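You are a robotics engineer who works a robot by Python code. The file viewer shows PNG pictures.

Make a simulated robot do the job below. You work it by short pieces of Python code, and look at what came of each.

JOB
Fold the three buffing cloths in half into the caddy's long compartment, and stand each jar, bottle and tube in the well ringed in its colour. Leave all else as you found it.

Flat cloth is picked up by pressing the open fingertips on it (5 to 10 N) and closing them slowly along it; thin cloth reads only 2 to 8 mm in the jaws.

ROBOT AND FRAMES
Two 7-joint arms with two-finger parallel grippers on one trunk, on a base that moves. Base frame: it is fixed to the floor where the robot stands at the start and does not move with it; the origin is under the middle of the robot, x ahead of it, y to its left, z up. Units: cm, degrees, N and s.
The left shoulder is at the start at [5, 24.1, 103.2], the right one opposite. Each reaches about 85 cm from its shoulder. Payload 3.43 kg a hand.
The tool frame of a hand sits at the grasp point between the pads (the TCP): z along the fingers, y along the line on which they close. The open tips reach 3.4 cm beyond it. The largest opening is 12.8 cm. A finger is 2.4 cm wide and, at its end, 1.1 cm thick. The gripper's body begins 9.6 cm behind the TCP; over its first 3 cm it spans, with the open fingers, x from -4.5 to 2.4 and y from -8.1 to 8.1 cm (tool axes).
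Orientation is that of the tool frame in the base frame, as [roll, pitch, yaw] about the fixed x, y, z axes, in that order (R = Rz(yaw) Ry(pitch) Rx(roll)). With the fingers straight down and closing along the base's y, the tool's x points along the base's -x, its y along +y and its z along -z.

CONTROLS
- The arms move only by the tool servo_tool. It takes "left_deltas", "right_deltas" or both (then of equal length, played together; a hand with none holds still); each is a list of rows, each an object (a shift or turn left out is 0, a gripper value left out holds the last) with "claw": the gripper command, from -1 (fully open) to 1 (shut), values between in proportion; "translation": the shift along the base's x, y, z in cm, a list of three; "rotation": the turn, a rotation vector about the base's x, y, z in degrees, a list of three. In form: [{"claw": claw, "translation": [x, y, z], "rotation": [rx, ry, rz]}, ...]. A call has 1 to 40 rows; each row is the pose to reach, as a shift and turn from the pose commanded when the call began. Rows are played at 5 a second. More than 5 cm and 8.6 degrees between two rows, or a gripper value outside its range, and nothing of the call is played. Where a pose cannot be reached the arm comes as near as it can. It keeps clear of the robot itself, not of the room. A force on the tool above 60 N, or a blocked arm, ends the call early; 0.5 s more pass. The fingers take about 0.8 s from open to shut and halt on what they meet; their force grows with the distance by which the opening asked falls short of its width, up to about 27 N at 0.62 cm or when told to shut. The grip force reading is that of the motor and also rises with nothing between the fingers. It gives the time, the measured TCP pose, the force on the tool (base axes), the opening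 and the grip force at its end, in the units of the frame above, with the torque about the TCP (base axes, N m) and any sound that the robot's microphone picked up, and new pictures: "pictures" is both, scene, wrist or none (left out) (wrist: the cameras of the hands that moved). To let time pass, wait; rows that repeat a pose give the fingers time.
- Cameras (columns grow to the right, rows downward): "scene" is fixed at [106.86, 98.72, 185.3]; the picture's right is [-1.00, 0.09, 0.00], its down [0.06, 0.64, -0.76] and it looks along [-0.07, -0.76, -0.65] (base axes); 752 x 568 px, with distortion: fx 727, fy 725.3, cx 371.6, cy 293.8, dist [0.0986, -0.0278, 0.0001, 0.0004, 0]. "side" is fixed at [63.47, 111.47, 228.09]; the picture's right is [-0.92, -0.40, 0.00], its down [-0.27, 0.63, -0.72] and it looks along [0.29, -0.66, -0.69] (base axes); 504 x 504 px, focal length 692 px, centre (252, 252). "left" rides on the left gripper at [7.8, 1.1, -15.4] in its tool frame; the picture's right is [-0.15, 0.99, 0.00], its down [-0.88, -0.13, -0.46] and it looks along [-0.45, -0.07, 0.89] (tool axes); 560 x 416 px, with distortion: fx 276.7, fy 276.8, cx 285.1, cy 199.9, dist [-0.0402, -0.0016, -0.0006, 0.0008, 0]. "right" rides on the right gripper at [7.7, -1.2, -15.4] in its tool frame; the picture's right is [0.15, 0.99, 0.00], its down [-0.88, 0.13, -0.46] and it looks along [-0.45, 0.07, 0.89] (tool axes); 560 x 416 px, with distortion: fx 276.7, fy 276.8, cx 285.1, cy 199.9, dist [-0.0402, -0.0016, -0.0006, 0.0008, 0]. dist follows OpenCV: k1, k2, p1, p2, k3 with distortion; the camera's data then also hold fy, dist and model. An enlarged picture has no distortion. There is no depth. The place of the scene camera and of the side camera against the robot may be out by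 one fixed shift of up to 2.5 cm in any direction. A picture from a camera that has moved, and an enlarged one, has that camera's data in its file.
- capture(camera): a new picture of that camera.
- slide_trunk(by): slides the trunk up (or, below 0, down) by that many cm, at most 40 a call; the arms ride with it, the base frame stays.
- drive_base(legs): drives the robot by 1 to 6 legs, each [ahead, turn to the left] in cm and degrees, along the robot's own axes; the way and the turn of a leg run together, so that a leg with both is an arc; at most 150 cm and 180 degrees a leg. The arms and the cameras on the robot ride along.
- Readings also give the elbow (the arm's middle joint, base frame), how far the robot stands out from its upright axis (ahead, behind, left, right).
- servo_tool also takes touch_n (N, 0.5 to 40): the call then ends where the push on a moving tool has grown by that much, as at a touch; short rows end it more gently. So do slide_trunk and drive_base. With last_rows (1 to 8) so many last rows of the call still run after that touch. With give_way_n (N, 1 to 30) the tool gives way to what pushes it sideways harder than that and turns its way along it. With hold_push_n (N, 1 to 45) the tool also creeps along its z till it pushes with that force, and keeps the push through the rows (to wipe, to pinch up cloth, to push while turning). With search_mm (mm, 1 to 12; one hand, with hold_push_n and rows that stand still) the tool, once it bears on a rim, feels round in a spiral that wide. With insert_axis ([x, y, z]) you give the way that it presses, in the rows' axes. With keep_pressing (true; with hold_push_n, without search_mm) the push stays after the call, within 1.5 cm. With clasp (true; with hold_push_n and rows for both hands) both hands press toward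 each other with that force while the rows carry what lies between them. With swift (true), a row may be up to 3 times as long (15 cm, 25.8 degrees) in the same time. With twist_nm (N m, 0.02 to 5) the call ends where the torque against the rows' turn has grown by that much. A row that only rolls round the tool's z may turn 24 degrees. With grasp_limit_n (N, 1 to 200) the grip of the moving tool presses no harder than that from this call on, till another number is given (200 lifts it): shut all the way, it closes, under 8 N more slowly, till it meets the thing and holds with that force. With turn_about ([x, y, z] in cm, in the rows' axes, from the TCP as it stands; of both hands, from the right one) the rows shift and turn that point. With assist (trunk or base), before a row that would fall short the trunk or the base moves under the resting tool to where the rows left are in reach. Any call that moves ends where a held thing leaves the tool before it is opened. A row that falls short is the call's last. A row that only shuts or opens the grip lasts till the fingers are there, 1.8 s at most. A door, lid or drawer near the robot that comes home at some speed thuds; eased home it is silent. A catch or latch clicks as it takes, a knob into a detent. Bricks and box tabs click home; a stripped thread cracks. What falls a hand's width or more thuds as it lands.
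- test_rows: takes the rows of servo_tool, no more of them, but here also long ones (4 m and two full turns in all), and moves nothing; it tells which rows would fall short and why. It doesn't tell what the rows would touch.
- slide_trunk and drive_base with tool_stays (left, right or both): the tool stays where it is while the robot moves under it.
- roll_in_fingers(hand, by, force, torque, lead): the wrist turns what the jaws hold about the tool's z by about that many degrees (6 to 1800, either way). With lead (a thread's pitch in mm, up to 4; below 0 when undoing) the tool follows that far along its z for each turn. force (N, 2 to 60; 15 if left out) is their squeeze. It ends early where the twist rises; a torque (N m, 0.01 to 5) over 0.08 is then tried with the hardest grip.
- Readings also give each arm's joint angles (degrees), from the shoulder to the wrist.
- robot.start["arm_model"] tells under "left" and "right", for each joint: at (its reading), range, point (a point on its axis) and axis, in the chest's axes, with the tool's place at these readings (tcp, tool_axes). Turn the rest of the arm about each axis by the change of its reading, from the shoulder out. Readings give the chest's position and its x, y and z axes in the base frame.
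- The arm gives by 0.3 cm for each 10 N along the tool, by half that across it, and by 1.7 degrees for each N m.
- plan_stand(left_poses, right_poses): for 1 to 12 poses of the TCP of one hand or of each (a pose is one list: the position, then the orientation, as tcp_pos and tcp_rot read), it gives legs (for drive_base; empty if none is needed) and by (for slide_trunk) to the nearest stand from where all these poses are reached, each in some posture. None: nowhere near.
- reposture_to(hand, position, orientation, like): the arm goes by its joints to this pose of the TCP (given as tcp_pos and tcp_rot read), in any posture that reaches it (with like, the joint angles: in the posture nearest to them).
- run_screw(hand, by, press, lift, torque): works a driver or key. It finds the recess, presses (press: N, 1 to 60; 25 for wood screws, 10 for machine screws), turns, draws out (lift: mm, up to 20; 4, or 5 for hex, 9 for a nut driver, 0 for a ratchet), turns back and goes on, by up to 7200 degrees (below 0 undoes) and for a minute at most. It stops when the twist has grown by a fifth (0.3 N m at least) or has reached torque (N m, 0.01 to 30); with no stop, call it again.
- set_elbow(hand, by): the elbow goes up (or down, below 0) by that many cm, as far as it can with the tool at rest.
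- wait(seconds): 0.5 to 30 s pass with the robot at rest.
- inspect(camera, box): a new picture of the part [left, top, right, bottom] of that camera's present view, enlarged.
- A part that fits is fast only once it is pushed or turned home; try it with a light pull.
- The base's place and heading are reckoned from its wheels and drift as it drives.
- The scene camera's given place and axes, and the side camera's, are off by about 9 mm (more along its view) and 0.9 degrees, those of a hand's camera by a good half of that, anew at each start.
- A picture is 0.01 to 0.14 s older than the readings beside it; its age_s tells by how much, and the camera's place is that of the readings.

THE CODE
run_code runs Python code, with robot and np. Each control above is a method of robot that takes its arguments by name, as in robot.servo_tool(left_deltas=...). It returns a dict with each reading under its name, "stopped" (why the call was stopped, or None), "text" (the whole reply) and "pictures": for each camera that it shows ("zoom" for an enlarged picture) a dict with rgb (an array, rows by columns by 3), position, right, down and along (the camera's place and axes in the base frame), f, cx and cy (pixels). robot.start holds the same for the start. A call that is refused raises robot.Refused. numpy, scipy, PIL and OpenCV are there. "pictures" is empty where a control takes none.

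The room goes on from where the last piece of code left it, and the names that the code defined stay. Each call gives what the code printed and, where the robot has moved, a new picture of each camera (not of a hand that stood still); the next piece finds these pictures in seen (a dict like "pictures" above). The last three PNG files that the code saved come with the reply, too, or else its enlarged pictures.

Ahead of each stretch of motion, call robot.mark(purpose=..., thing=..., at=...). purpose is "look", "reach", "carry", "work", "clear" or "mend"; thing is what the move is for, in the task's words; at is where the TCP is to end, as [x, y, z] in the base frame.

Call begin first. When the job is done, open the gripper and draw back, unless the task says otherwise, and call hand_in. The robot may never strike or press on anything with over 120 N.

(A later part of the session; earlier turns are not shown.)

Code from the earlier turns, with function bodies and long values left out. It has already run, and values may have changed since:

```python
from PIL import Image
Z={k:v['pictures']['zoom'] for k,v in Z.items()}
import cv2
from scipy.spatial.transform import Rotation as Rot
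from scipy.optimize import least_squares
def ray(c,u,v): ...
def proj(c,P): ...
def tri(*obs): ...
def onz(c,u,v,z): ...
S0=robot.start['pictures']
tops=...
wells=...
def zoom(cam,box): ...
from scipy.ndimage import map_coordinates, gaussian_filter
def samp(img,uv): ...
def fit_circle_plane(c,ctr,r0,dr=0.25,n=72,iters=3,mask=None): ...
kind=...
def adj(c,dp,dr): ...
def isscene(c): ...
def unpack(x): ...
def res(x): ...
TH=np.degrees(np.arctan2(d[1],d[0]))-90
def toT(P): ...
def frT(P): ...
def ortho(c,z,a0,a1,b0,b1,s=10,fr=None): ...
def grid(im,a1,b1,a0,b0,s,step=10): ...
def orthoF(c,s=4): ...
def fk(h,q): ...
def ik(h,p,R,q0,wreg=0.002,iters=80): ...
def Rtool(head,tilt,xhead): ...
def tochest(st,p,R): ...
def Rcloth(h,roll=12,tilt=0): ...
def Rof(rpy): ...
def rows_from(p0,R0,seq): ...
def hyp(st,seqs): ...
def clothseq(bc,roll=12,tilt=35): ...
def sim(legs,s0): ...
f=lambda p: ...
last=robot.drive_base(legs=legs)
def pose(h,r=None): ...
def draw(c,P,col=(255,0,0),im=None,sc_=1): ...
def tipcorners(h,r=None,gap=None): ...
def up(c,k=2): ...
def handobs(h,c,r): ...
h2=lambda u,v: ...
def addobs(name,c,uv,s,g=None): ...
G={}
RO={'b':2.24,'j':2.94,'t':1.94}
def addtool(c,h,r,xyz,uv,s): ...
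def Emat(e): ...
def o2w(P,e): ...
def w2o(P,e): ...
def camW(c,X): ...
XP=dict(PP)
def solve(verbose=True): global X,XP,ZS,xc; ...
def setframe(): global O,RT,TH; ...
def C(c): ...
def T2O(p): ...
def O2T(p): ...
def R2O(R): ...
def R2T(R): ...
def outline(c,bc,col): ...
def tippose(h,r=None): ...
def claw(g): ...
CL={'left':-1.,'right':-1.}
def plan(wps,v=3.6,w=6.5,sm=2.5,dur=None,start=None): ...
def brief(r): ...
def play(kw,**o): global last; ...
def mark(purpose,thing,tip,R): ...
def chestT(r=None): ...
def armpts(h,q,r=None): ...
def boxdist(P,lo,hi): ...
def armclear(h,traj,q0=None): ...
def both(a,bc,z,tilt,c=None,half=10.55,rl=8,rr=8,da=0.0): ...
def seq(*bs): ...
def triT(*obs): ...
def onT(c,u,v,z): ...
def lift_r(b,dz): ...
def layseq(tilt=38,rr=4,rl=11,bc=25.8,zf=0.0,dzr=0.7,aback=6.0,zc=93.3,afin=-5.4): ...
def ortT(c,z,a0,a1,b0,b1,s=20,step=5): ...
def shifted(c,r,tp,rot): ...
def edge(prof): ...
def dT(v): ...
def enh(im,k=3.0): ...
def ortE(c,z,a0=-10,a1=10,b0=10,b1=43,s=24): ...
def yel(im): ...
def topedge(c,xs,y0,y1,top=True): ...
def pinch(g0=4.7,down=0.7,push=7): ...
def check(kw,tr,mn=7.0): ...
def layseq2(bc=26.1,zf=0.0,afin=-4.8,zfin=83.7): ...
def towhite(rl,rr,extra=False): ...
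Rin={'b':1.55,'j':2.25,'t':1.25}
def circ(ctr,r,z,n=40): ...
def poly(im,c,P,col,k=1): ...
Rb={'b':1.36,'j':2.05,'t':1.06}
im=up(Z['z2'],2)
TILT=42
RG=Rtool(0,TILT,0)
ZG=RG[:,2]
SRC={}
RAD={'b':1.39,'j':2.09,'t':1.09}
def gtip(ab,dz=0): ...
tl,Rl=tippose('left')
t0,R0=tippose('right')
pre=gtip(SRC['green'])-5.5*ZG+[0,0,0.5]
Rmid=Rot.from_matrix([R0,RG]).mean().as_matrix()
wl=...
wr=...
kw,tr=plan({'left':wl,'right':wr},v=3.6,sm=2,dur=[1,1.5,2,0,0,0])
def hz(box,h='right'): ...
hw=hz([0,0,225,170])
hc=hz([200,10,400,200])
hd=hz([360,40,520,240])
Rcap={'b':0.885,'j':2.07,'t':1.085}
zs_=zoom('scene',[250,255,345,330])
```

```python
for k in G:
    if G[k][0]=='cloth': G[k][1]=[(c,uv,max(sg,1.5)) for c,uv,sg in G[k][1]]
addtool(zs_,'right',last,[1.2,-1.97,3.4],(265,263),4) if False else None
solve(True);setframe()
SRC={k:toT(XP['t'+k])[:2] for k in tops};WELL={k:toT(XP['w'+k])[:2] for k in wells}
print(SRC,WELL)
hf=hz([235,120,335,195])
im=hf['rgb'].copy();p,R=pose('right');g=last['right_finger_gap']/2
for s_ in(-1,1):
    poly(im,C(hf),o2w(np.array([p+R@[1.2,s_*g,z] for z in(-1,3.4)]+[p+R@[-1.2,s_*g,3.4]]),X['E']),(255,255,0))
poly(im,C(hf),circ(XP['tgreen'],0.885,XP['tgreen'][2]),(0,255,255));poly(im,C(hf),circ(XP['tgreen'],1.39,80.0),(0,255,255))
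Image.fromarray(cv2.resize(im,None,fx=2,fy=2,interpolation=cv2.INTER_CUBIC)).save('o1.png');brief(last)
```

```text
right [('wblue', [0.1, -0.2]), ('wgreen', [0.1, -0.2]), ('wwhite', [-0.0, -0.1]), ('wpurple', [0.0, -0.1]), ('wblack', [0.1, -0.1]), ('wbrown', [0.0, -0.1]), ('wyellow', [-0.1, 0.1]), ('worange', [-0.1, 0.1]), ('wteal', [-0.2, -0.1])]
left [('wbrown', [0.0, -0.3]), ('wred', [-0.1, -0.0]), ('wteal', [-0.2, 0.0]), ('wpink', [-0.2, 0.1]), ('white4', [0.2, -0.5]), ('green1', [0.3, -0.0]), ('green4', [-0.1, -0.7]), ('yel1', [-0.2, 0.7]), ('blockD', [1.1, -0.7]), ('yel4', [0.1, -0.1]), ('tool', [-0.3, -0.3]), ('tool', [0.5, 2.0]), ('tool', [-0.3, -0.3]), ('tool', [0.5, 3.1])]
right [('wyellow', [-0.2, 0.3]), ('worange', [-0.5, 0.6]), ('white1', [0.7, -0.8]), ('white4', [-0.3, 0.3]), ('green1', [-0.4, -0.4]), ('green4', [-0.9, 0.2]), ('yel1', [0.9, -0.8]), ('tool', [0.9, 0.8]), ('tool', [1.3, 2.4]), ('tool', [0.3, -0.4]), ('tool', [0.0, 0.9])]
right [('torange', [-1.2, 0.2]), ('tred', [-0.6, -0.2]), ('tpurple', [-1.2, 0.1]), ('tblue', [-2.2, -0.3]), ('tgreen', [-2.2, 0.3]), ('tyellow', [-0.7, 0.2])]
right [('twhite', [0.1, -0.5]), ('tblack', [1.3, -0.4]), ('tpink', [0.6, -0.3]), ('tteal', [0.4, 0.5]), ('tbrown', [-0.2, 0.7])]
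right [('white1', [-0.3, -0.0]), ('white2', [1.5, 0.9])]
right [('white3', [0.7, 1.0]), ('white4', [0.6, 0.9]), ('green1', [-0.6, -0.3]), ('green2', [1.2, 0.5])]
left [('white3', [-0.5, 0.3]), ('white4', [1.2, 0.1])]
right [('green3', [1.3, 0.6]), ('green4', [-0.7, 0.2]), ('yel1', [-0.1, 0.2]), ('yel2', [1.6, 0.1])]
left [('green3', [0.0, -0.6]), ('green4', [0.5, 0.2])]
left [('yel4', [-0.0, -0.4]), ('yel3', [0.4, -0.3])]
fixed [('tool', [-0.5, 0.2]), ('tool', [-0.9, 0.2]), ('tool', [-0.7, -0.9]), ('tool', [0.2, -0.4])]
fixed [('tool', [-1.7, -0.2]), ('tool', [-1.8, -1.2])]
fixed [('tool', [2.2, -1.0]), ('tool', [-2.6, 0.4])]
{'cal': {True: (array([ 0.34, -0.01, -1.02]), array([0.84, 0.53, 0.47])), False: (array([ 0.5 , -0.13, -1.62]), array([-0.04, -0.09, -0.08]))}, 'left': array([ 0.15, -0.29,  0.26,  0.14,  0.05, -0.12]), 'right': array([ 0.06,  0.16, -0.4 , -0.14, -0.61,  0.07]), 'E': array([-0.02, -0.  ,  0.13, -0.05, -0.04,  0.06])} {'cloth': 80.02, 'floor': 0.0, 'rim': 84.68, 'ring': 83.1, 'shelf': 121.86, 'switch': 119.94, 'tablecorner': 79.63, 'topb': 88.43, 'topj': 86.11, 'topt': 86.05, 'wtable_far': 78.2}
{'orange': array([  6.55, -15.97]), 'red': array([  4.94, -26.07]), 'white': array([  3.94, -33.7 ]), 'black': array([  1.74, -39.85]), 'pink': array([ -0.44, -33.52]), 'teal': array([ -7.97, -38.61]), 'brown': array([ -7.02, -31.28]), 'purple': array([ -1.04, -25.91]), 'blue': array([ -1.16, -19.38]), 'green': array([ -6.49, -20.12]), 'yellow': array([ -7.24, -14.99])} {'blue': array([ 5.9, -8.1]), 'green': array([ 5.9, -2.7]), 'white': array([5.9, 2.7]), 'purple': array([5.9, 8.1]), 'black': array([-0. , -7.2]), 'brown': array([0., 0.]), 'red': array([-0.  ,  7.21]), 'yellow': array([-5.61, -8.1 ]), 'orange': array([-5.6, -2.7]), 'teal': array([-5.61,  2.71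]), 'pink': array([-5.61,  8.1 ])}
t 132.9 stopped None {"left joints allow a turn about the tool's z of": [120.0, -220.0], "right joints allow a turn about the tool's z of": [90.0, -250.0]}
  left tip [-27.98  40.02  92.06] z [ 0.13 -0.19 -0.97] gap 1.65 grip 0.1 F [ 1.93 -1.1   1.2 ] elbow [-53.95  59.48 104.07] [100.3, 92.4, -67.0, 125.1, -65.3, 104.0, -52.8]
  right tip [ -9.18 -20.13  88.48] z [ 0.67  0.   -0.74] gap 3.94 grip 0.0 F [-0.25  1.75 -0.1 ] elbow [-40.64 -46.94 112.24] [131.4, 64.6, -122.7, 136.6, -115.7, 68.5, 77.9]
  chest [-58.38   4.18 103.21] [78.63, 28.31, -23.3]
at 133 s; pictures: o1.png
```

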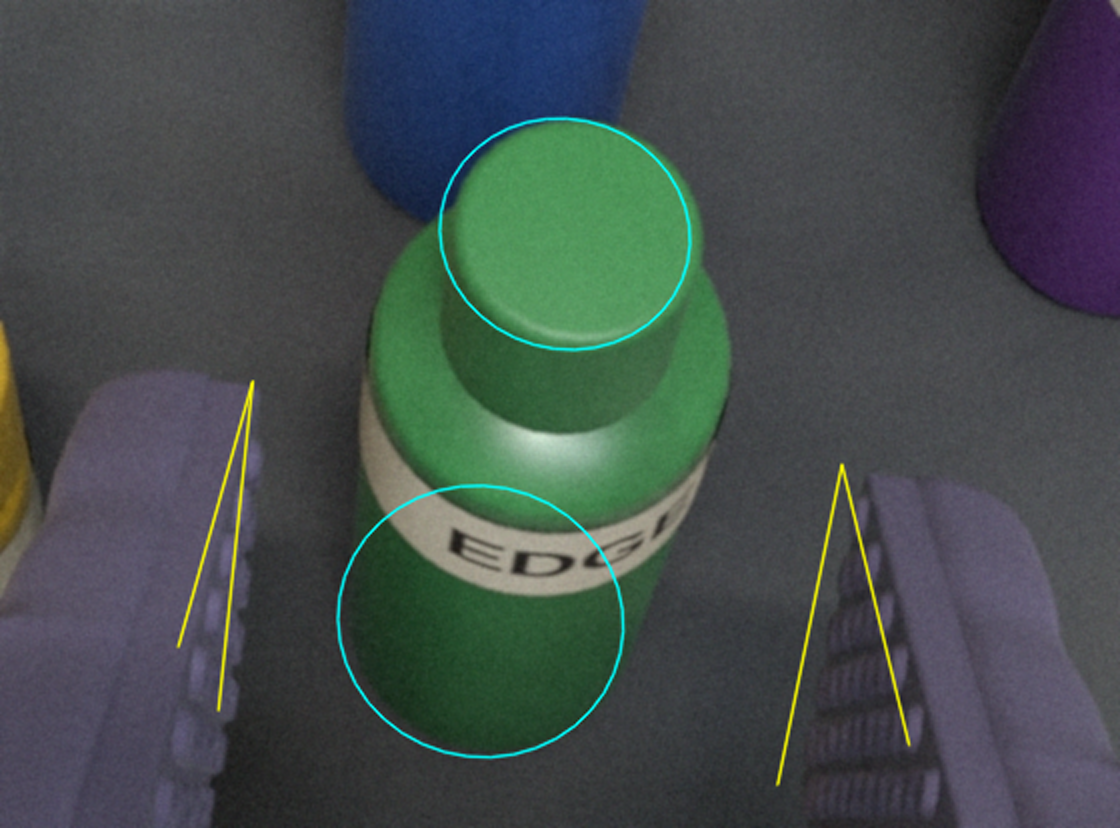

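```python
NAME={'b':'bottle','j':'jar','t':'tube'}
HELD={}
def grab(k,wps=()):
    g=2*RAD[kind[k]]+1.2;tip=gtip(SRC[k])
    kw,tr=plan({'right':list(wps)+[(tip,RG,claw(g))]},v=2.2 if not wps else 3.0,sm=2)
    e=kw['right_deltas'][-1];kw['right_deltas']+=[dict(e,claw=1.0)]
    if not check(kw,tr): return False
    mark('reach',k+' '+NAME[kind[k]],tip,RG)
    play(kw,grasp_limit_n=18)
    return note_hold(k)
def note_hold(k):
    t,R=tippose('right');HELD.update(k=k,tip=t,R=R,obj=np.array([SRC[k][0],t[1]-1.3*R[1,2]]))
    print('held',HELD['obj'],'rot err',np.degrees(Rot.from_matrix(R@RG.T).as_rotvec()))
    return abs(last['right_finger_gap']-2*RAD[kind[k]])<0.45 and last['stopped'] is None
def objtip(ab,lift): return HELD['tip']+[ab[0]-HELD['obj'][0],ab[1]-HELD['obj'][1],lift]
BIAS=np.zeros(2)
def carry(k,via,lift=7.4,run=True):
    R=HELD['R'];w=WELL[k]+BIAS
    wp=[(objtip(HELD['obj'],lift),R,1)]+[(objtip(v[:2],v[2] if len(v)>2 else lift),R,1) for v in via]+[(objtip(w,5.6),R,1),(objtip(w,3.8),R,1)]
    kw,tr=plan({'right':wp},v=3.2,sm=2,dur=[2.8]+[0]*len(via)+[0,1.6])
    ok=check(kw,tr)
    cl=objclear(k,tr['right'])
    if ok and cl>0.7 and run:
        mark('carry',k+' '+NAME[kind[k]],objtip(w,1.0),R);play(kw);return True
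    return False
POS={k:(SRC[k].copy(),0.0) for k in SRC}   # where each container stands, and how much it is raised
TOP={'b':88.43,'j':86.11,'t':86.05}
def cyl_d(P,ab,r,z0,z1):
    dr=np.maximum(0,np.linalg.norm(P[:,:2]-ab,axis=1)-r);dz=np.maximum(0,np.maximum(z0-P[:,2],P[:,2]-z1));return np.hypot(dr,dz)
def handpts(tip,R,gap):
    def box(x0,x1,y0,y1,z0,z1):
        g=np.meshgrid(*[np.linspace(a,b,max(2,int(abs(b-a)/0.5)+1)) for a,b in((x0,x1),(y0,y1),(z0,z1))],indexing='ij');return np.stack([x.ravel() for x in g],-1)
    P=[box(-2.4,2.4,-7.3,7.3,-15,-9.6),box(-4.5,-2.4,-2.5,2.5,-14.5,-9.6)]
    for s_ in(-1,1): P+=[box(-1.2,1.2,s_*gap/2,s_*(gap/2+1.1),0,3.4),box(-1.2,1.2,s_*gap/2,s_*(gap/2+1.9),-9.6,0)]
    return (np.vstack(P)-[0,0,3.4])@R.T+tip
def objclear(k,traj,held=True,skip=None):
    best=(99,None)
    tt=[]
    for (t0,R0,c0),(t1,R1,c1) in zip(traj[:-1],traj[1:]): tt+=[(t0,R0,c0),((t0+t1)/2,R1,c1)]
    for tip,R,c in tt+[traj[-1]]:
        P=handpts(tip,R,2*RAD[kind[k]] if held else 6.4*(1-c))
        if held:
            d=tip-HELD['tip'];ab=HELD['obj']+d[:2]
            P=np.vstack([P]+[circ(ab,RAD[kind[k]],79.9+d[2]+z,16) for z in(0,1.5,3,4.5,6)])
        for j,(ab,dz) in POS.items():
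            if (j==k and held) or j in (skip or ()): continue
            kd=kind[j];dd=cyl_d(P,ab,RAD[kd],79.9,(86.5 if kd=='b' else TOP[kd])+dz).min()
            if kd=='b': dd=min(dd,cyl_d(P,ab,0.9,80,TOP['b']+dz).min())
            if dd<best[0]: best=(dd,j,tip.round(1))
        for j,bx in (('block',([-9.1,-11.4,79],[9,11.5,83.1])),('box',([-9.1,11.4,79],[9,41,84.7])),('wall',([9.5,-99,0],[20,99,200]))):
            dd=boxdist(P,*bx).min()+(0.3 if j=='block' else 0)
            if dd<best[0]: best=(dd,j,tip.round(1))
    print('nearest',best);return best[0]
if grab('green'):
    carry('green',[(-2.0,-10.5)])
```

```text
6 rows; every row is in reach ; shelf {'right': 19.7}
t 135.3 stopped None {"right joints allow a turn about the tool's z of": [100.0, -260.0]}
  left tip [-27.98  40.02  92.04] z [ 0.13 -0.19 -0.97] gap 1.65 grip 0.0 F [ 1.7  -1.09  0.8 ] elbow [-54.04  59.44 104.07] [100.2, 92.5, -67.1, 125.2, -65.3, 103.9, -52.8]
  right tip [ -5.65 -20.11  83.82] z [ 0.67 -0.   -0.74] gap 2.67 grip 15.2 F [-0.04  1.3   0.1 ] elbow [-37.6  -45.89 110.44] [119.4, 61.0, -121.9, 130.4, -125.6, 64.3, 80.8]
  chest [-58.37   4.17 103.27] [78.63, 28.3, -23.3]
held [ -6.49 -20.11] rot err [-0.03  0.04 -0.26]
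14 rows; every row is in reach ; shelf {'right': 9.8}
nearest (np.float64(0.9000000000000086), 'block', array([ 6.7, -2.7, 87.6]))
t 138.4 stopped None {"right joints allow a turn about the tool's z of": [130.0, -260.0]}
  left tip [-27.97  40.02  92.04] z [ 0.13 -0.19 -0.97] gap 1.65 grip 0.0 F [ 0.93 -0.12  0.8 ] elbow [-53.95  59.48 104.07] [100.3, 92.4, -67.1, 125.1, -65.3, 104.0, -52.8]
  right tip [ 6.73 -2.69 87.58] z [ 0.67 -0.   -0.74] gap 2.67 grip 14.8 F [ 0.44  0.97 -1.  ] elbow [-25.19 -28.49 114.04] [112.8, 20.6, -112.3, 92.0, -111.4, 63.9, 81.2]
  chest [-58.36   4.18 103.22] [78.63, 28.31, -23.3]
at 138 s; pictures: scene, right, side
```

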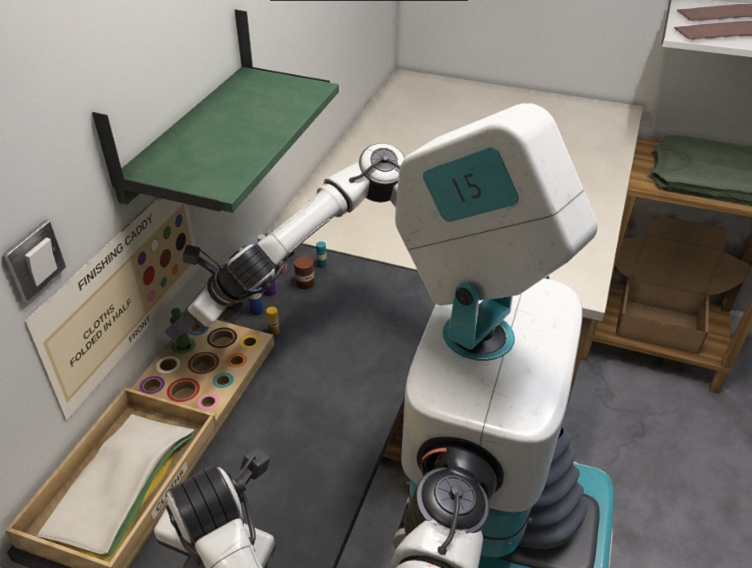

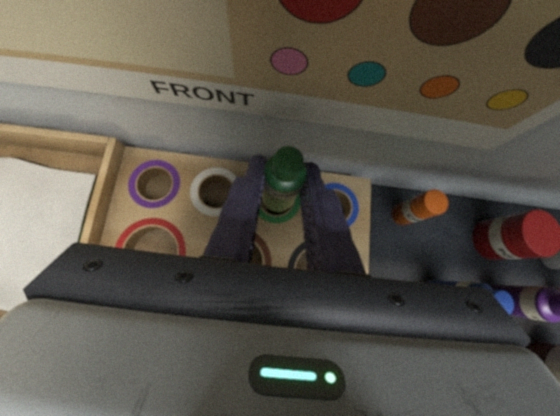

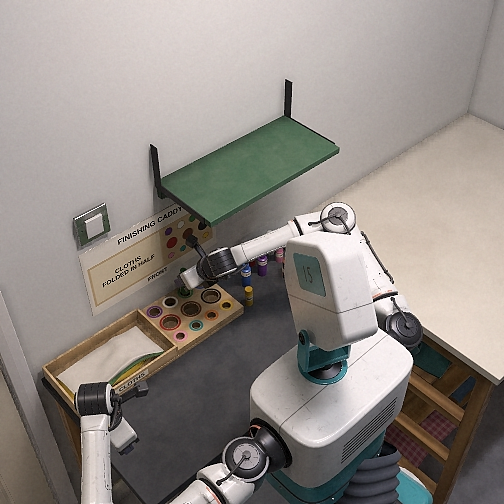

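```python
def fzoom(cam,P,half=3.6):
    c=C(S0[cam]);uv=proj(c,P);d=np.linalg.norm(P-c['position']);hpx=max(half*c['f']/d,20)
    W_,H_=(752,568) if cam=='scene' else (504,504)
    return zoom(cam,[uv[0]-hpx*W_/H_,uv[1]-hpx,uv[0]+hpx*W_/H_,uv[1]+hpx])
def bright(im,g=0.65): return (255*(gaussian_filter(im.astype(float),(0.8,0.8,0))/255)**g).astype(np.uint8)
def measure(k,show=True):
    kd=kind[k];t,R=tippose('right');d=t-HELD['tip'];ab=HELD['obj']+d[:2];lift=d[2]
    wv=hz([115,130,455,300]);hf=hz([236,138,330,232]);cw=C(wv);offs=[]
    for j in wells:
        if j in PLACED or j==k: continue
        uv=proj(cw,circ(XP['w'+j],RO[kind[j]]+0.3,XP['w'+j][2],12))
        if uv.min()<0 or uv[:,0].max()>559 or uv[:,1].max()>415: continue
        ct,r,e=fit_circle_plane(cw,XP['w'+j],RO[kind[j]]-0.02,dr=0.2)
        if e<0.02 and abs(r-RO[kind[j]]+0.02)<0.06: offs.append(toT(ct)[:2]-WELL[j]);print(' ring',j,offs[-1],round(r,2),round(e,3))
    c=C(hf);near=lambda th,w:np.cos(th-np.radians(TH+180))>np.cos(np.radians(w))
    rc,rr=arcfit(c,XP['w'+k],RO[kd]-0.02,lambda th:near(th,50))
    cc,r,e=fit_circle_plane(c,frT([*ab,TOP[kd]+lift]),Rcap[kd],dr=0.25,iters=3)
    print(' own ring',toT(rc)[:2]-WELL[k],rr,'cap',toT(cc)[:2]-WELL[k],round(r,2),round(e,3),'kin',ab-WELL[k],'lift',round(lift,2))
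    ring=np.mean(offs,0) if offs else toT(rc)[:2]-WELL[k]
    off=toT(cc)[:2]-WELL[k]-ring;print(' offset of',k,'from its well',np.round(off,3))
    if show:
        im=bright(hf['rgb']);poly(im,c,circ(cc,r,cc[2]),(0,255,255));poly(im,c,circ(cc,RAD[kd],79.95+lift)[::1],(255,255,0))
        wc=frT([*(WELL[k]+ring),83.1]);poly(im,c,circ(wc,RO[kd]-0.02,83.1),(255,0,255))
        ims=[im,bright(hf['rgb'])];fx=[]
        for cam in('scene','side'):
            z=fzoom(cam,XP['w'+k]+[0,0,1.2]);i2=bright(z['rgb'],0.8);pc=frT([*(WELL[k]+off),0])
            P=circ(pc,RAD[kd],79.95+lift,24)
            for uv in proj(C(z),P): cv2.circle(i2,(int(round(uv[0])),int(round(uv[1]))),1,(255,255,0),-1)
            fx.append(cv2.resize(i2,(560,416)) if cam=='scene' else cv2.copyMakeBorder(cv2.resize(i2,(416,416)),0,0,72,72,0))
        Image.fromarray(np.vstack([np.hstack(ims),np.hstack(fx)])).save('o1.png')
    return off
def arcfit(c,ctr,r,mask,dr=0.25):
    ctr=np.array(ctr,float)
    for it in range(3):
        th=np.linspace(0,2*np.pi,180,endpoint=False);th=th[mask(th)];rs=np.linspace(r-dr,r+dr,41)
        P=ctr+np.stack([np.outer(np.cos(th),rs),np.outer(np.sin(th),rs),np.zeros((len(th),41))],-1)
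        I=samp(c['rgb'],proj(c,P.reshape(-1,3)).reshape(len(th),41,2));g=np.linalg.norm(np.gradient(gaussian_filter(I,(1.0,2.0,0)),axis=1),axis=-1)
        w=rs[g[:,2:-2].argmax(1)+2];E=ctr[:2]+np.stack([np.cos(th)*w,np.sin(th)*w],-1)
        s_=least_squares(lambda p:np.linalg.norm(E-p,axis=1)-r,ctr[:2],loss='cauchy',f_scale=0.03);ctr[:2]=s_.x;dr=max(dr*0.7,0.12)
    return ctr,round(float(np.median(abs(s_.fun))),3)
PLACED=[]
off=measure('green')
```

```text
ring blue [-0.01  0.03] 2.21 0.016
 ring white [-0.01  0.03] 2.23 0.02
 ring purple [-0.01  0.03] 2.21 0.007
 own ring [-0.02  0.01] 0.002 cap [ 0.06 -0.09] 0.86 0.012 kin [-0.01  0.02] lift 3.76
 offset of green from its well [ 0.06 -0.11]
at 138 s; pictures: o1.png
```

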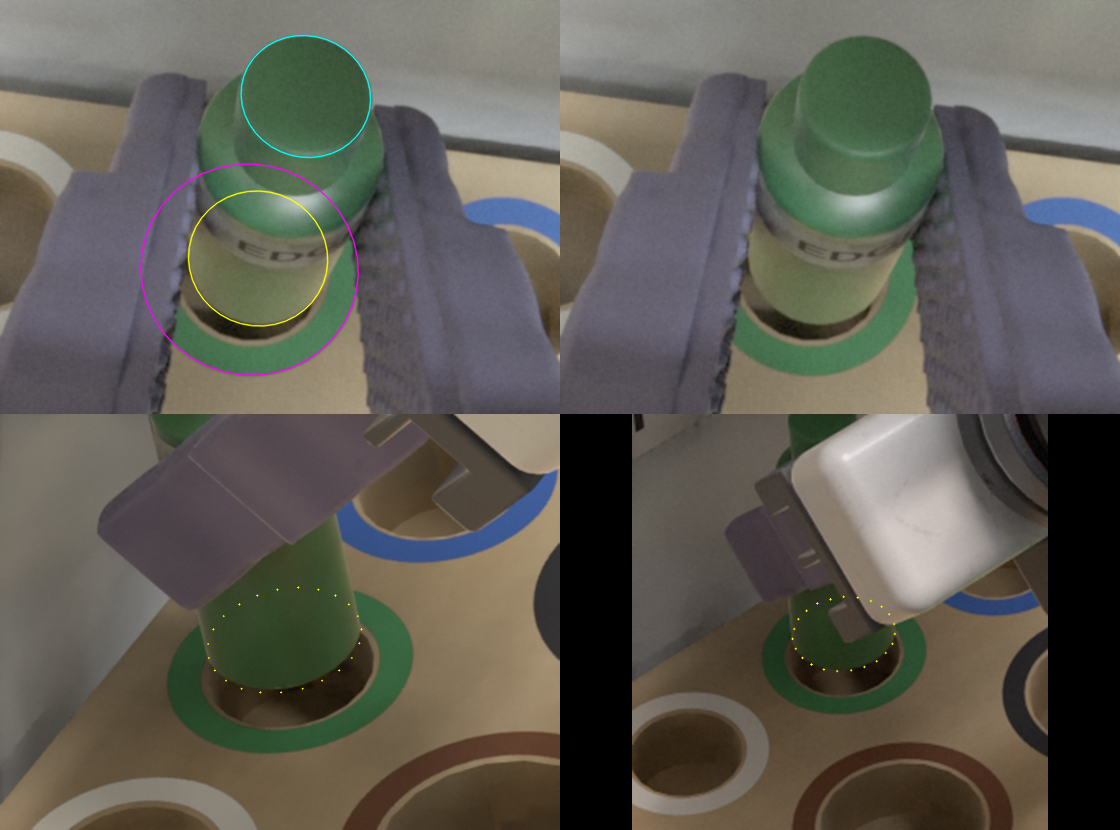

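```python
def insert(k,off,zend=1.03):
    t,R=tippose('right');lift=t[2]-HELD['tip'][2];dz=zend-lift
    zs=[-0.15,-0.35,-0.7,-1.2,-1.7,-2.2,dz+0.15,dz]
    rows=[{'translation':dT([-off[0],-off[1],z]),'claw':1.0} for z in zs]
    r=play({'right_deltas':rows},touch_n=7)
    t2,_=tippose('right');print('moved',t2-t,'lift now',round(t2[2]-HELD['tip'][2],2))
    return t2[2]-HELD['tip'][2]<1.35
okk=insert('green',off)
z=fzoom('scene',XP['wgreen']+[0,0,1.2]);hf=hz([236,138,330,232])
```

```text
t 140.2 stopped None {"right joints allow a turn about the tool's z of": [130.0, -260.0]}
  left tip [-27.99  40.01  92.05] z [ 0.13 -0.19 -0.97] gap 1.65 grip 0.1 F [ 0.84 -0.17  0.6 ] elbow [-53.95  59.48 104.07] [100.3, 92.4, -67.1, 125.1, -65.3, 104.0, -52.8]
  right tip [ 6.65 -2.58 85.02] z [ 0.67 -0.   -0.74] gap 2.67 grip 15.2 F [-0.01 -0.22  1.1 ] elbow [-24.6  -28.33 112.75] [110.2, 20.3, -113.4, 92.6, -114.8, 62.7, 83.9]
  chest [-58.38   4.18 103.22] [78.63, 28.31, -23.3]
moved [-0.08  0.1  -2.56] lift now 1.2
at 140 s; pictures: scene, right, side, 270_zoom.png, 271_zoom.png
```

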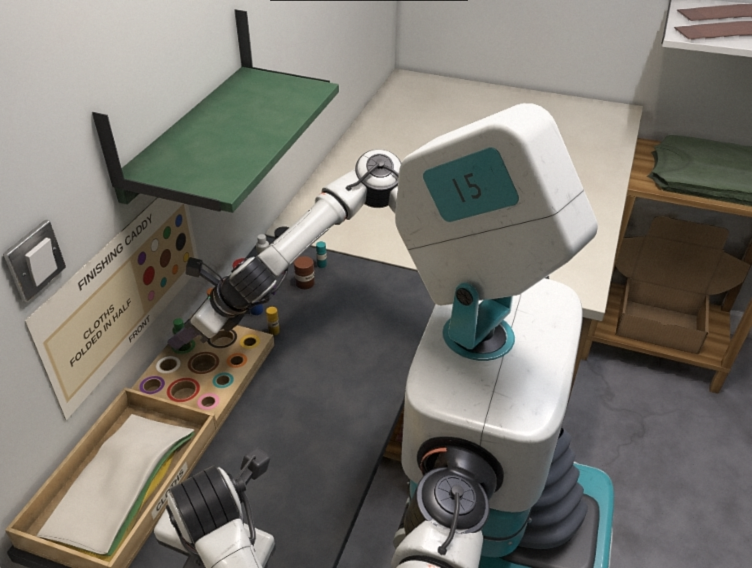

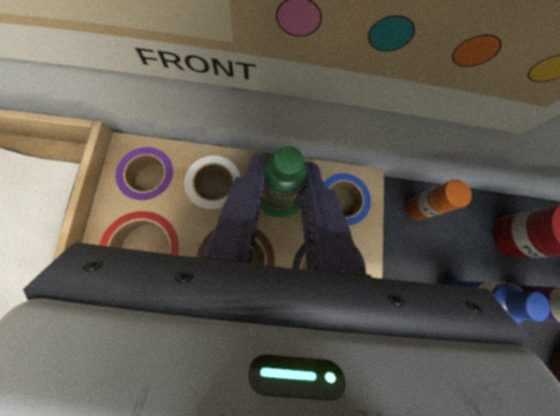

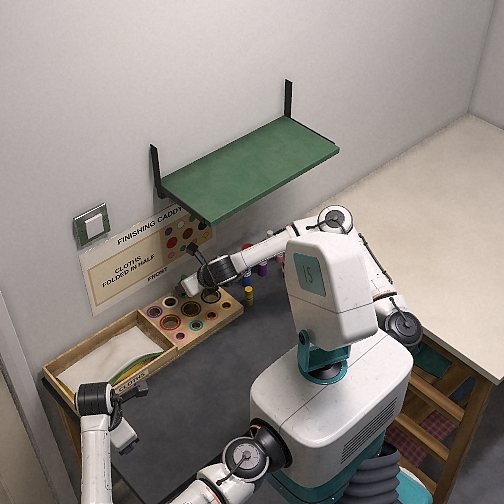

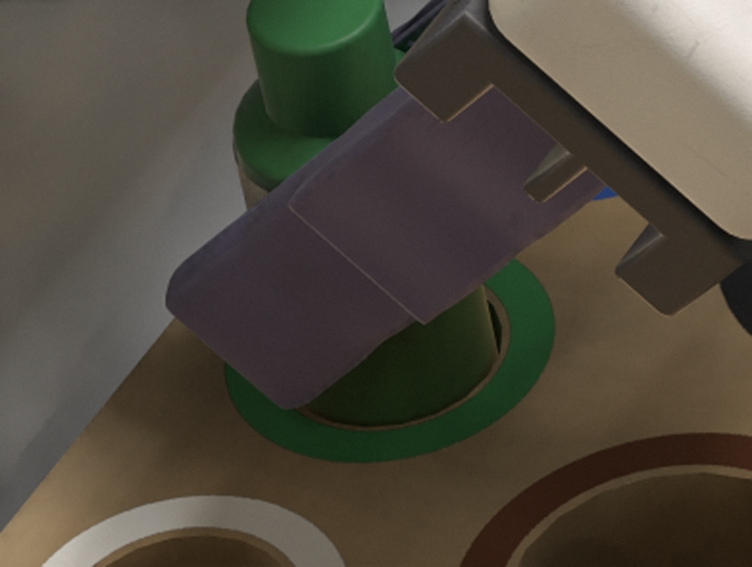

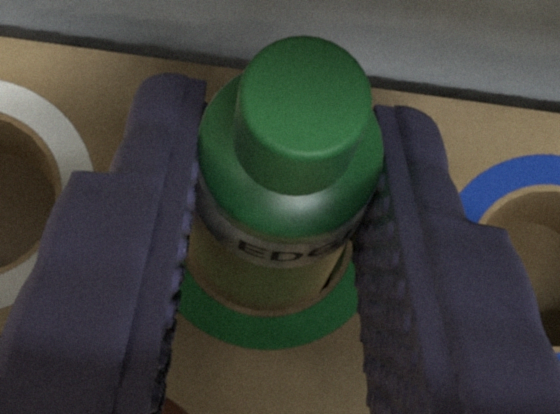

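```python
off2=measure('green',show=False)
c=C(hf);im=cv2.resize(bright(hf['rgb']),None,fx=2,fy=2,interpolation=cv2.INTER_CUBIC)
wc=XP['wgreen'];pc=frT([*(WELL['green']+off2),0])
for uv in (proj(c,circ(wc,1.5,83.1,36))+.5)*2-.5: cv2.circle(im,(int(round(uv[0])),int(round(uv[1]))),1,(255,0,255),-1)
for uv in (proj(c,circ(pc,1.39,83.1,36))+.5)*2-.5: cv2.circle(im,(int(round(uv[0])),int(round(uv[1]))),1,(255,255,0),-1)
i2=bright(z['rgb'],0.7)
for uv in proj(C(z),circ(wc,1.5,83.1,36)): cv2.circle(i2,(int(round(uv[0])),int(round(uv[1]))),1,(255,0,255),-1)
for uv in proj(C(z),circ(pc,1.39,83.1,36)): cv2.circle(i2,(int(round(uv[0])),int(round(uv[1]))),1,(255,255,0),-1)
Image.fromarray(np.hstack([im[200:767,250:850],i2[:,100:650]])).save('o1.png')
```

```text
ring blue [-0.02  0.04] 2.22 0.017
 ring white [-0.    0.03] 2.23 0.015
 own ring [-0.03  0.01] 0.001 cap [-0.03  0.03] 0.86 0.014 kin [-0.09  0.12] lift 1.2
 offset of green from its well [-0.02 -0.01]
at 140 s; pictures: o1.png
```

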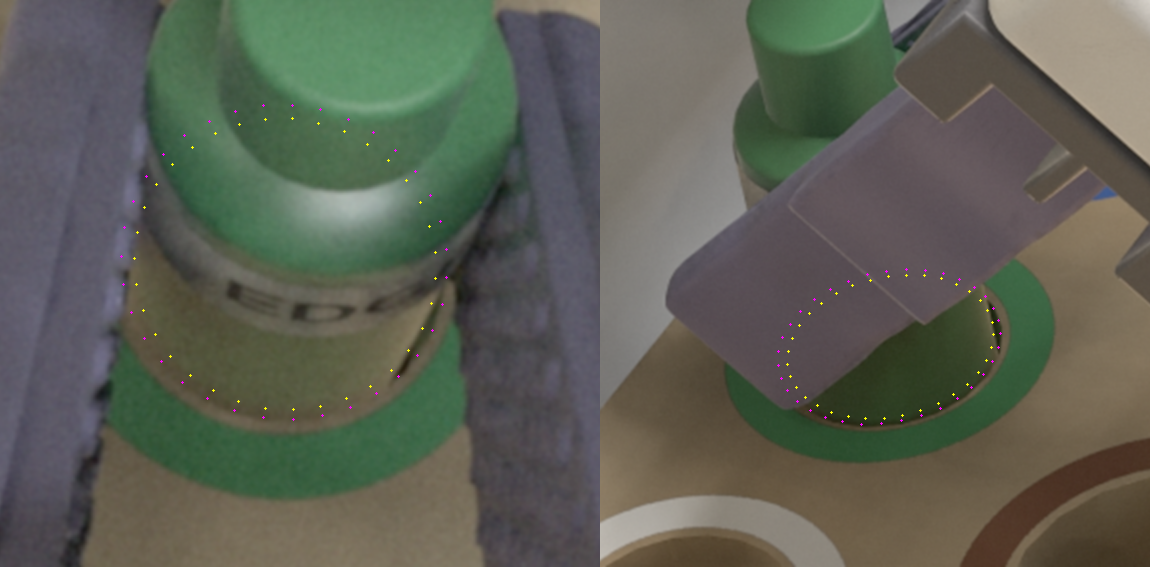

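```python
BIAS=np.array([-0.04,0.10])
def release_wps(k):
    t,R=tippose('right');g=claw(2*RAD[kind[k]]+1.0)
    POS[k]=(WELL[k].copy(),1.15)
    if k not in PLACED: PLACED.append(k)
    return t,R,g
def next_one(k,k2,via=(),run=True):
    """let go of k, go to k2 and grip it"""
    t,R,g=release_wps(k);g2=claw(2*RAD[kind[k2]]+1.2);tip=gtip(SRC[k2])
    wp=[(t-6.5*ZG,RG,g)]+[(np.array(v,float),RG,g2) for v in via]+[(tip-6.5*ZG+[0,0,0.4],RG,g2),(tip-2*ZG,RG,g2),(tip,RG,g2)]
    c0=CL['right'];CL['right']=g
    kw,tr=plan({'right':wp},v=3.4,sm=2,dur=[2.5]+[0]*len(via)+[0,1.8,1.3]);CL['right']=c0
    rows=kw['right_deltas'];kw['right_deltas']=[{'claw':g}]+rows+[dict(rows[-1],claw=1.0)]
    ok=check(kw,tr);cl=min(objclear(k2,tr['right'],held=False,skip=(k,k2)),objclear(k2,tr['right'],held=False)+0.4)
    if not(ok and cl>0.65 and run): print('not run');return False
    mark('reach',k2+' '+NAME[kind[k2]],tip,RG)
    play(kw,grasp_limit_n=18)
    return note_hold(k2)
if next_one('green','blue',via=[(0.5,-9,90.3)]):
    if carry('blue',[(2.0,-11.5)]): off=measure('blue')
```

```text
15 rows; every row is in reach ; shelf {'right': 11.1}
nearest (np.float64(1.4851736425923683), 'purple', array([ -0.3, -19.4,  83.8]))
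nearest (np.float64(0.3828553605696121), 'green', array([ 6.2, -2.6, 85.5]))
t 144.6 stopped None {"right joints allow a turn about the tool's z of": [100.0, -260.0]}
  left tip [-27.99  40.    92.08] z [ 0.13 -0.19 -0.97] gap 1.65 grip 0.1 F [0.27 0.12 0.9 ] elbow [-53.91  59.39 104.07] [100.3, 92.3, -67.0, 125.1, -65.2, 104.1, -52.7]
  right tip [ -0.28 -19.42  83.67] z [ 0.67 -0.   -0.74] gap 2.7 grip 15.4 F [-0.34  1.71  0.3 ] elbow [-34.48 -43.59 110.94] [116.1, 54.1, -120.3, 118.5, -123.0, 59.7, 77.4]
  chest [-58.38   4.18 103.2 ] [78.63, 28.3, -23.3]
held [ -1.16 -19.41] rot err [-0.1   0.04 -0.23]
11 rows; every row is in reach ; shelf {'right': 9.6}
nearest (np.float64(0.900000000000037), 'block', array([ 6.7, -8. , 87.5]))
t 147.0 stopped None {"right joints allow a turn about the tool's z of": [100.0, -250.0]}
  left tip [-27.97  40.01  92.07] z [ 0.13 -0.19 -0.97] gap 1.65 grip 0.0 F [ 0.91 -0.79 -0.5 ] elbow [-53.91  59.39 104.07] [100.4, 92.3, -67.0, 125.0, -65.2, 104.1, -52.7]
  right tip [ 6.79 -7.94 87.51] z [ 0.67  0.   -0.74] gap 2.67 grip 15.8 F [0.09 1.25 0.1 ] elbow [-26.92 -32.9  114.04] [114.5, 29.2, -114.8, 97.0, -112.4, 60.6, 78.0]
  chest [-58.36   4.18 103.19] [78.63, 28.3, -23.3]
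 ring white [-0.03  0.03] 2.23 0.007
 own ring [-0.05  0.02] 0.002 cap [-0.02  0.06] 0.86 0.018 kin [0.01 0.17] lift 3.83
 offset of blue from its well [0.01 0.03]
at 147 s; pictures: scene, right, side, o1.png
```

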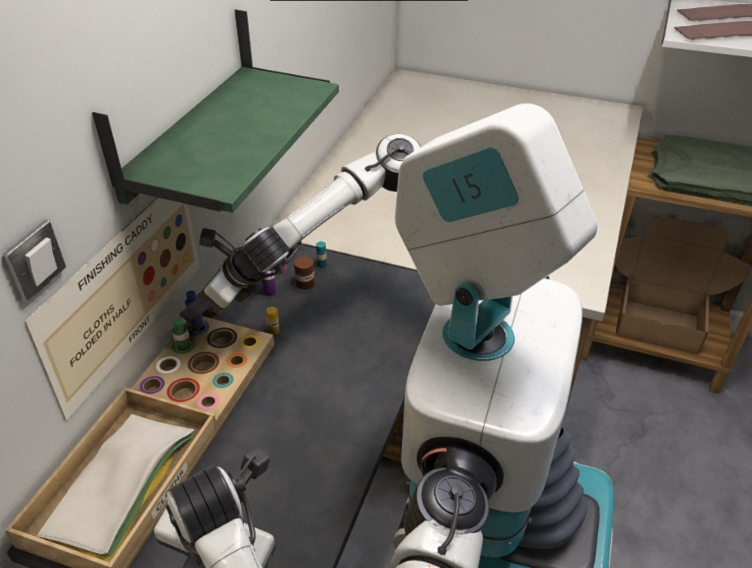

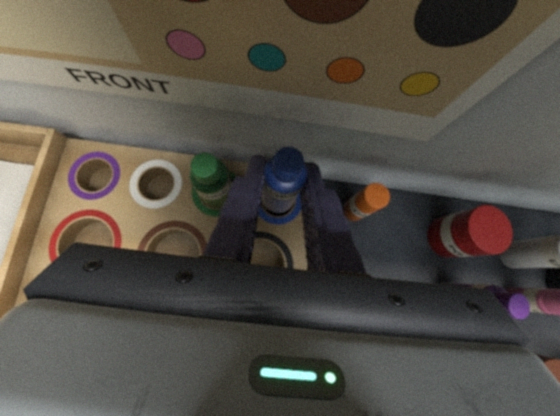

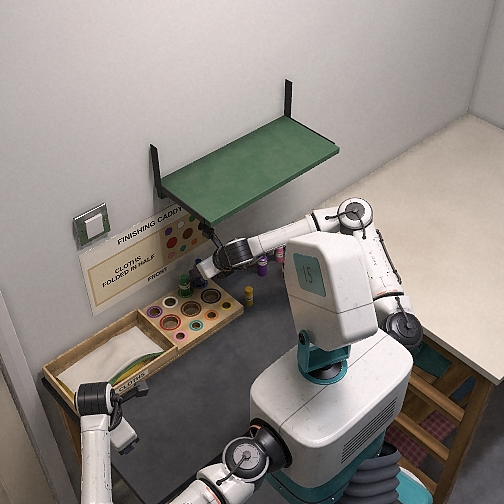

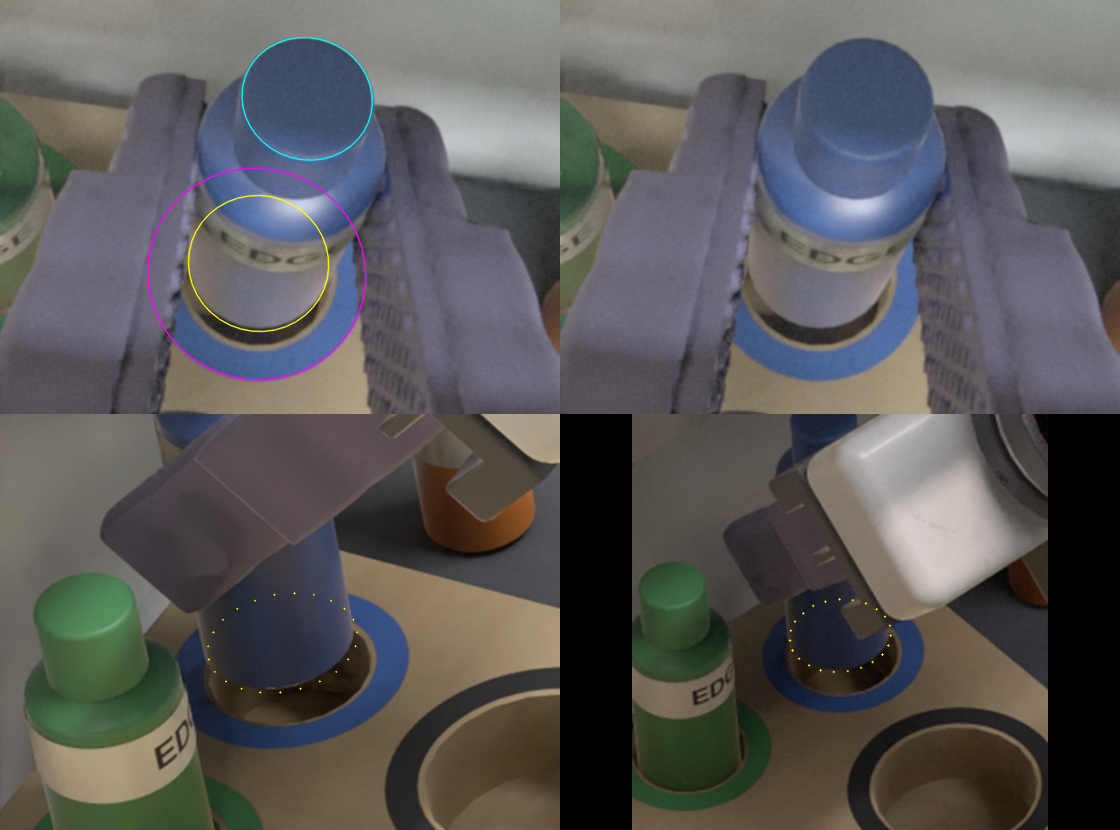

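```python
if insert('blue',off+[0.03,0],zend=1.1):
    if next_one('blue','purple',via=[(0,-13,90.3)]):
        if carry('purple',[(-1.2,-14),(0,5.5,6.8)]): off=measure('purple')
```

```text
t 148.9 stopped None {"right joints allow a turn about the tool's z of": [100.0, -260.0]}
  left tip [-27.99  40.01  92.09] z [ 0.13 -0.19 -0.97] gap 1.65 grip 0.1 F [ 0.77 -0.97 -0.2 ] elbow [-53.91  59.39 104.07] [100.4, 92.3, -67.0, 125.0, -65.2, 104.1, -52.7]
  right tip [ 6.69 -7.94 84.89] z [ 0.67  0.   -0.74] gap 2.67 grip 15.6 F [-1.43  0.23  1.7 ] elbow [-26.38 -32.88 112.74] [111.7, 29.1, -115.8, 97.7, -116.3, 59.5, 80.9]
  chest [-58.39   4.18 103.19] [78.63, 28.31, -23.3]
moved [-0.1  -0.01 -2.62] lift now 1.21
16 rows; every row is in reach ; shelf {'right': 11.2}
nearest (np.float64(0.8627140026364792), 'green', array([ 5.1, -7.9, 86.7]))
nearest (np.float64(0.34337054612781337), 'blue', array([ 5.1, -7.9, 86.7]))
t 153.8 stopped None {"right joints allow a turn about the tool's z of": [110.0, -240.0]}
  left tip [-27.98  40.01  92.08] z [ 0.13 -0.19 -0.97] gap 1.65 grip 0.1 F [ 0.41 -0.91 -0.2 ] elbow [-54.04  59.44 104.17] [100.2, 92.5, -67.1, 125.2, -65.3, 103.9, -52.8]
  right tip [ -0.16 -25.97  83.69] z [ 0.67 -0.   -0.74] gap 2.7 grip 15.3 F [-1.31  0.94  0.5 ] elbow [-38.89 -46.91 109.44] [118.3, 64.7, -122.8, 117.1, -120.7, 55.2, 65.2]
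  chest [-58.37   4.18 103.33] [78.63, 28.31, -23.3]
held [ -1.04 -25.96] rot err [-0.1   0.14 -0.23]
19 rows; every row is in reach ; shelf {'right': 9.9}
nearest (np.float64(0.8999999999999801), 'block', array([ 6.7,  8.2, 87.5]))
t 157.9 stopped None {"right joints allow a turn about the tool's z of": [90.0, -250.0]}
  left tip [-27.97  40.    92.08] z [ 0.13 -0.19 -0.97] gap 1.65 grip 0.0 F [-0.06 -0.36 -0.3 ] elbow [-53.91  59.39 104.06] [100.3, 92.3, -67.0, 125.1, -65.2, 104.1, -52.7]
  right tip [ 6.79  8.19 87.52] z [ 0.67 -0.   -0.74] gap 2.67 grip 15.9 F [-1.1   0.49 -0.1 ] elbow [-23.7  -18.49 113.54] [110.6, 1.9, -110.5, 76.2, -107.4, 66.4, 82.9]
  chest [-58.36   4.18 103.2 ] [78.63, 28.31, -23.3]
 own ring [-0.04  0.01] 0.001 cap [ 0.13 -0.02] 0.86 0.011 kin [0.01 0.09] lift 3.83
 offset of purple from its well [ 0.17 -0.03]
at 158 s; pictures: scene, right, side, o1.png
```

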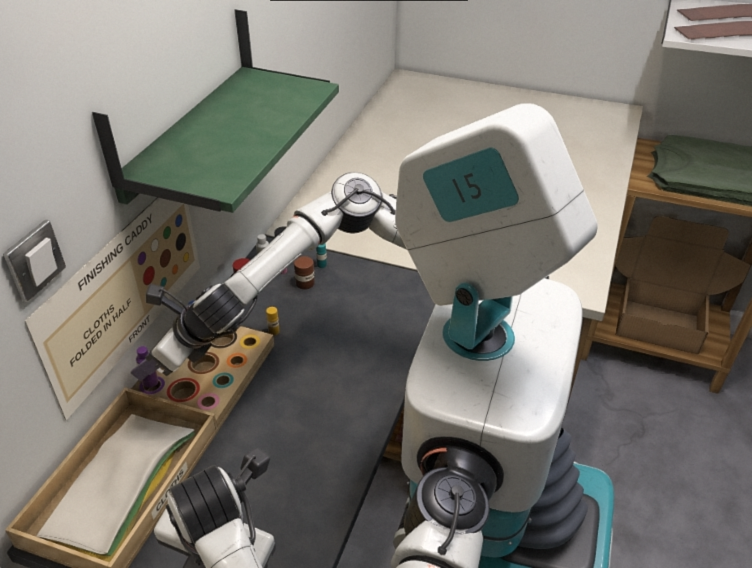

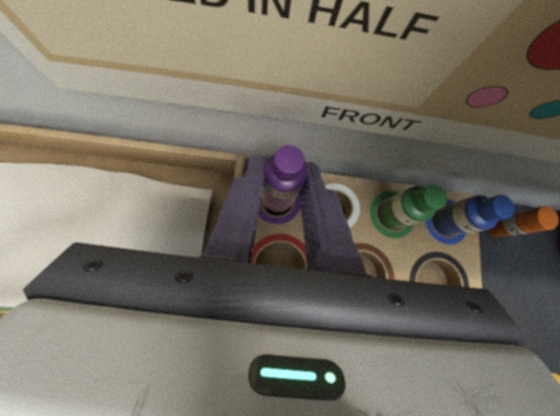

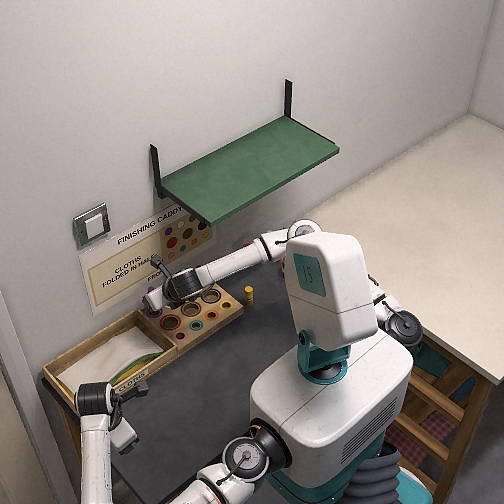

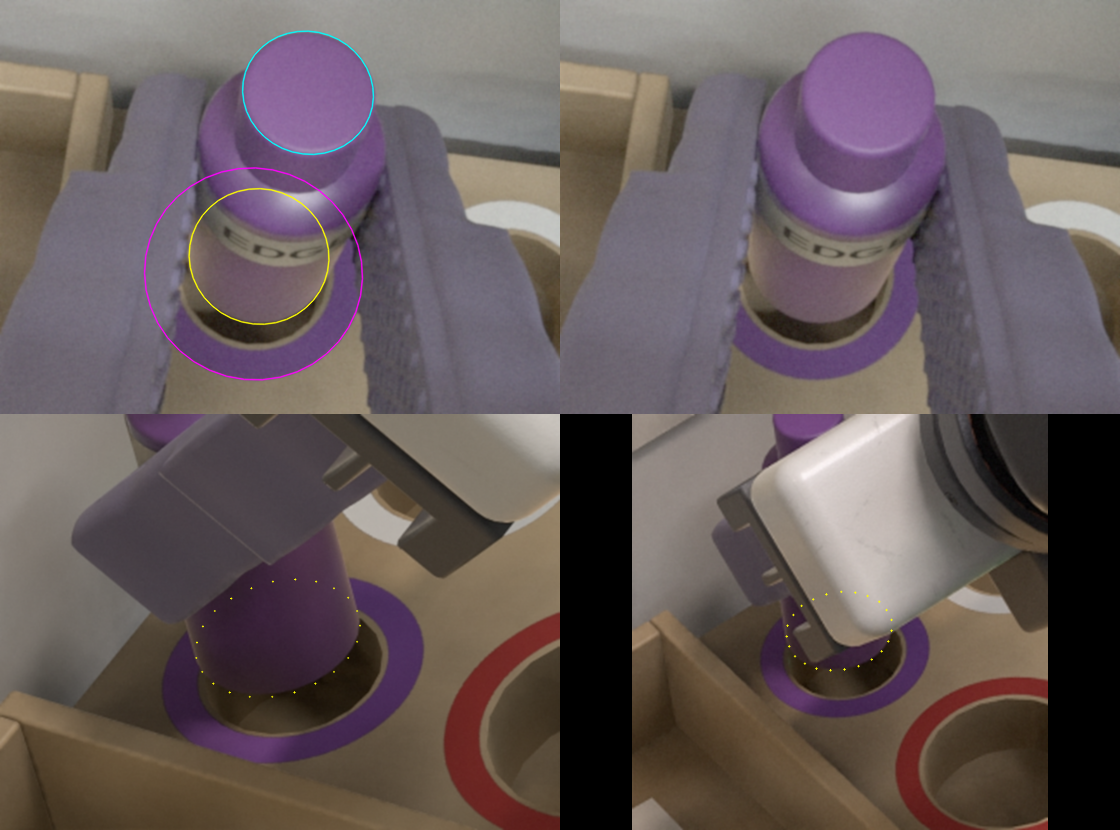

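```python
if insert('purple',off-[0.03,0],zend=1.1):
    if next_one('purple','white',via=[(0.3,1,90.5),(-0.3,-26,90.3)]):
        if carry('white',[(-0.3,-24),(-0.3,0.8,7.0),(2.2,2.8,6.2)]): off=measure('white')
```

```text
t 159.7 stopped None {"right joints allow a turn about the tool's z of": [90.0, -260.0]}
  left tip [-27.99  40.    92.1 ] z [ 0.13 -0.19 -0.97] gap 1.65 grip 0.0 F [ 0.94 -1.33  0.  ] elbow [-53.91  59.39 104.06] [100.3, 92.3, -67.0, 125.1, -65.3, 104.1, -52.8]
  right tip [ 6.65  8.29 84.9 ] z [ 0.67 -0.   -0.74] gap 2.67 grip 15.8 F [0.64 0.51 0.9 ] elbow [-23.42 -18.13 112.64] [109.1, 1.1, -113.3, 76.9, -109.3, 64.2, 86.0]
  chest [-58.38   4.19 103.24] [78.63, 28.3, -23.3]
moved [-0.13  0.1  -2.62] lift now 1.21
23 rows; every row is in reach ; shelf {'right': 11.0}
nearest (np.float64(0.12227313025398878), 'box', array([ 6.2,  8.3, 85.4]))
nearest (np.float64(0.12227313025398878), 'box', array([ 6.2,  8.3, 85.4]))
not run
at 160 s; pictures: scene, right, side
```

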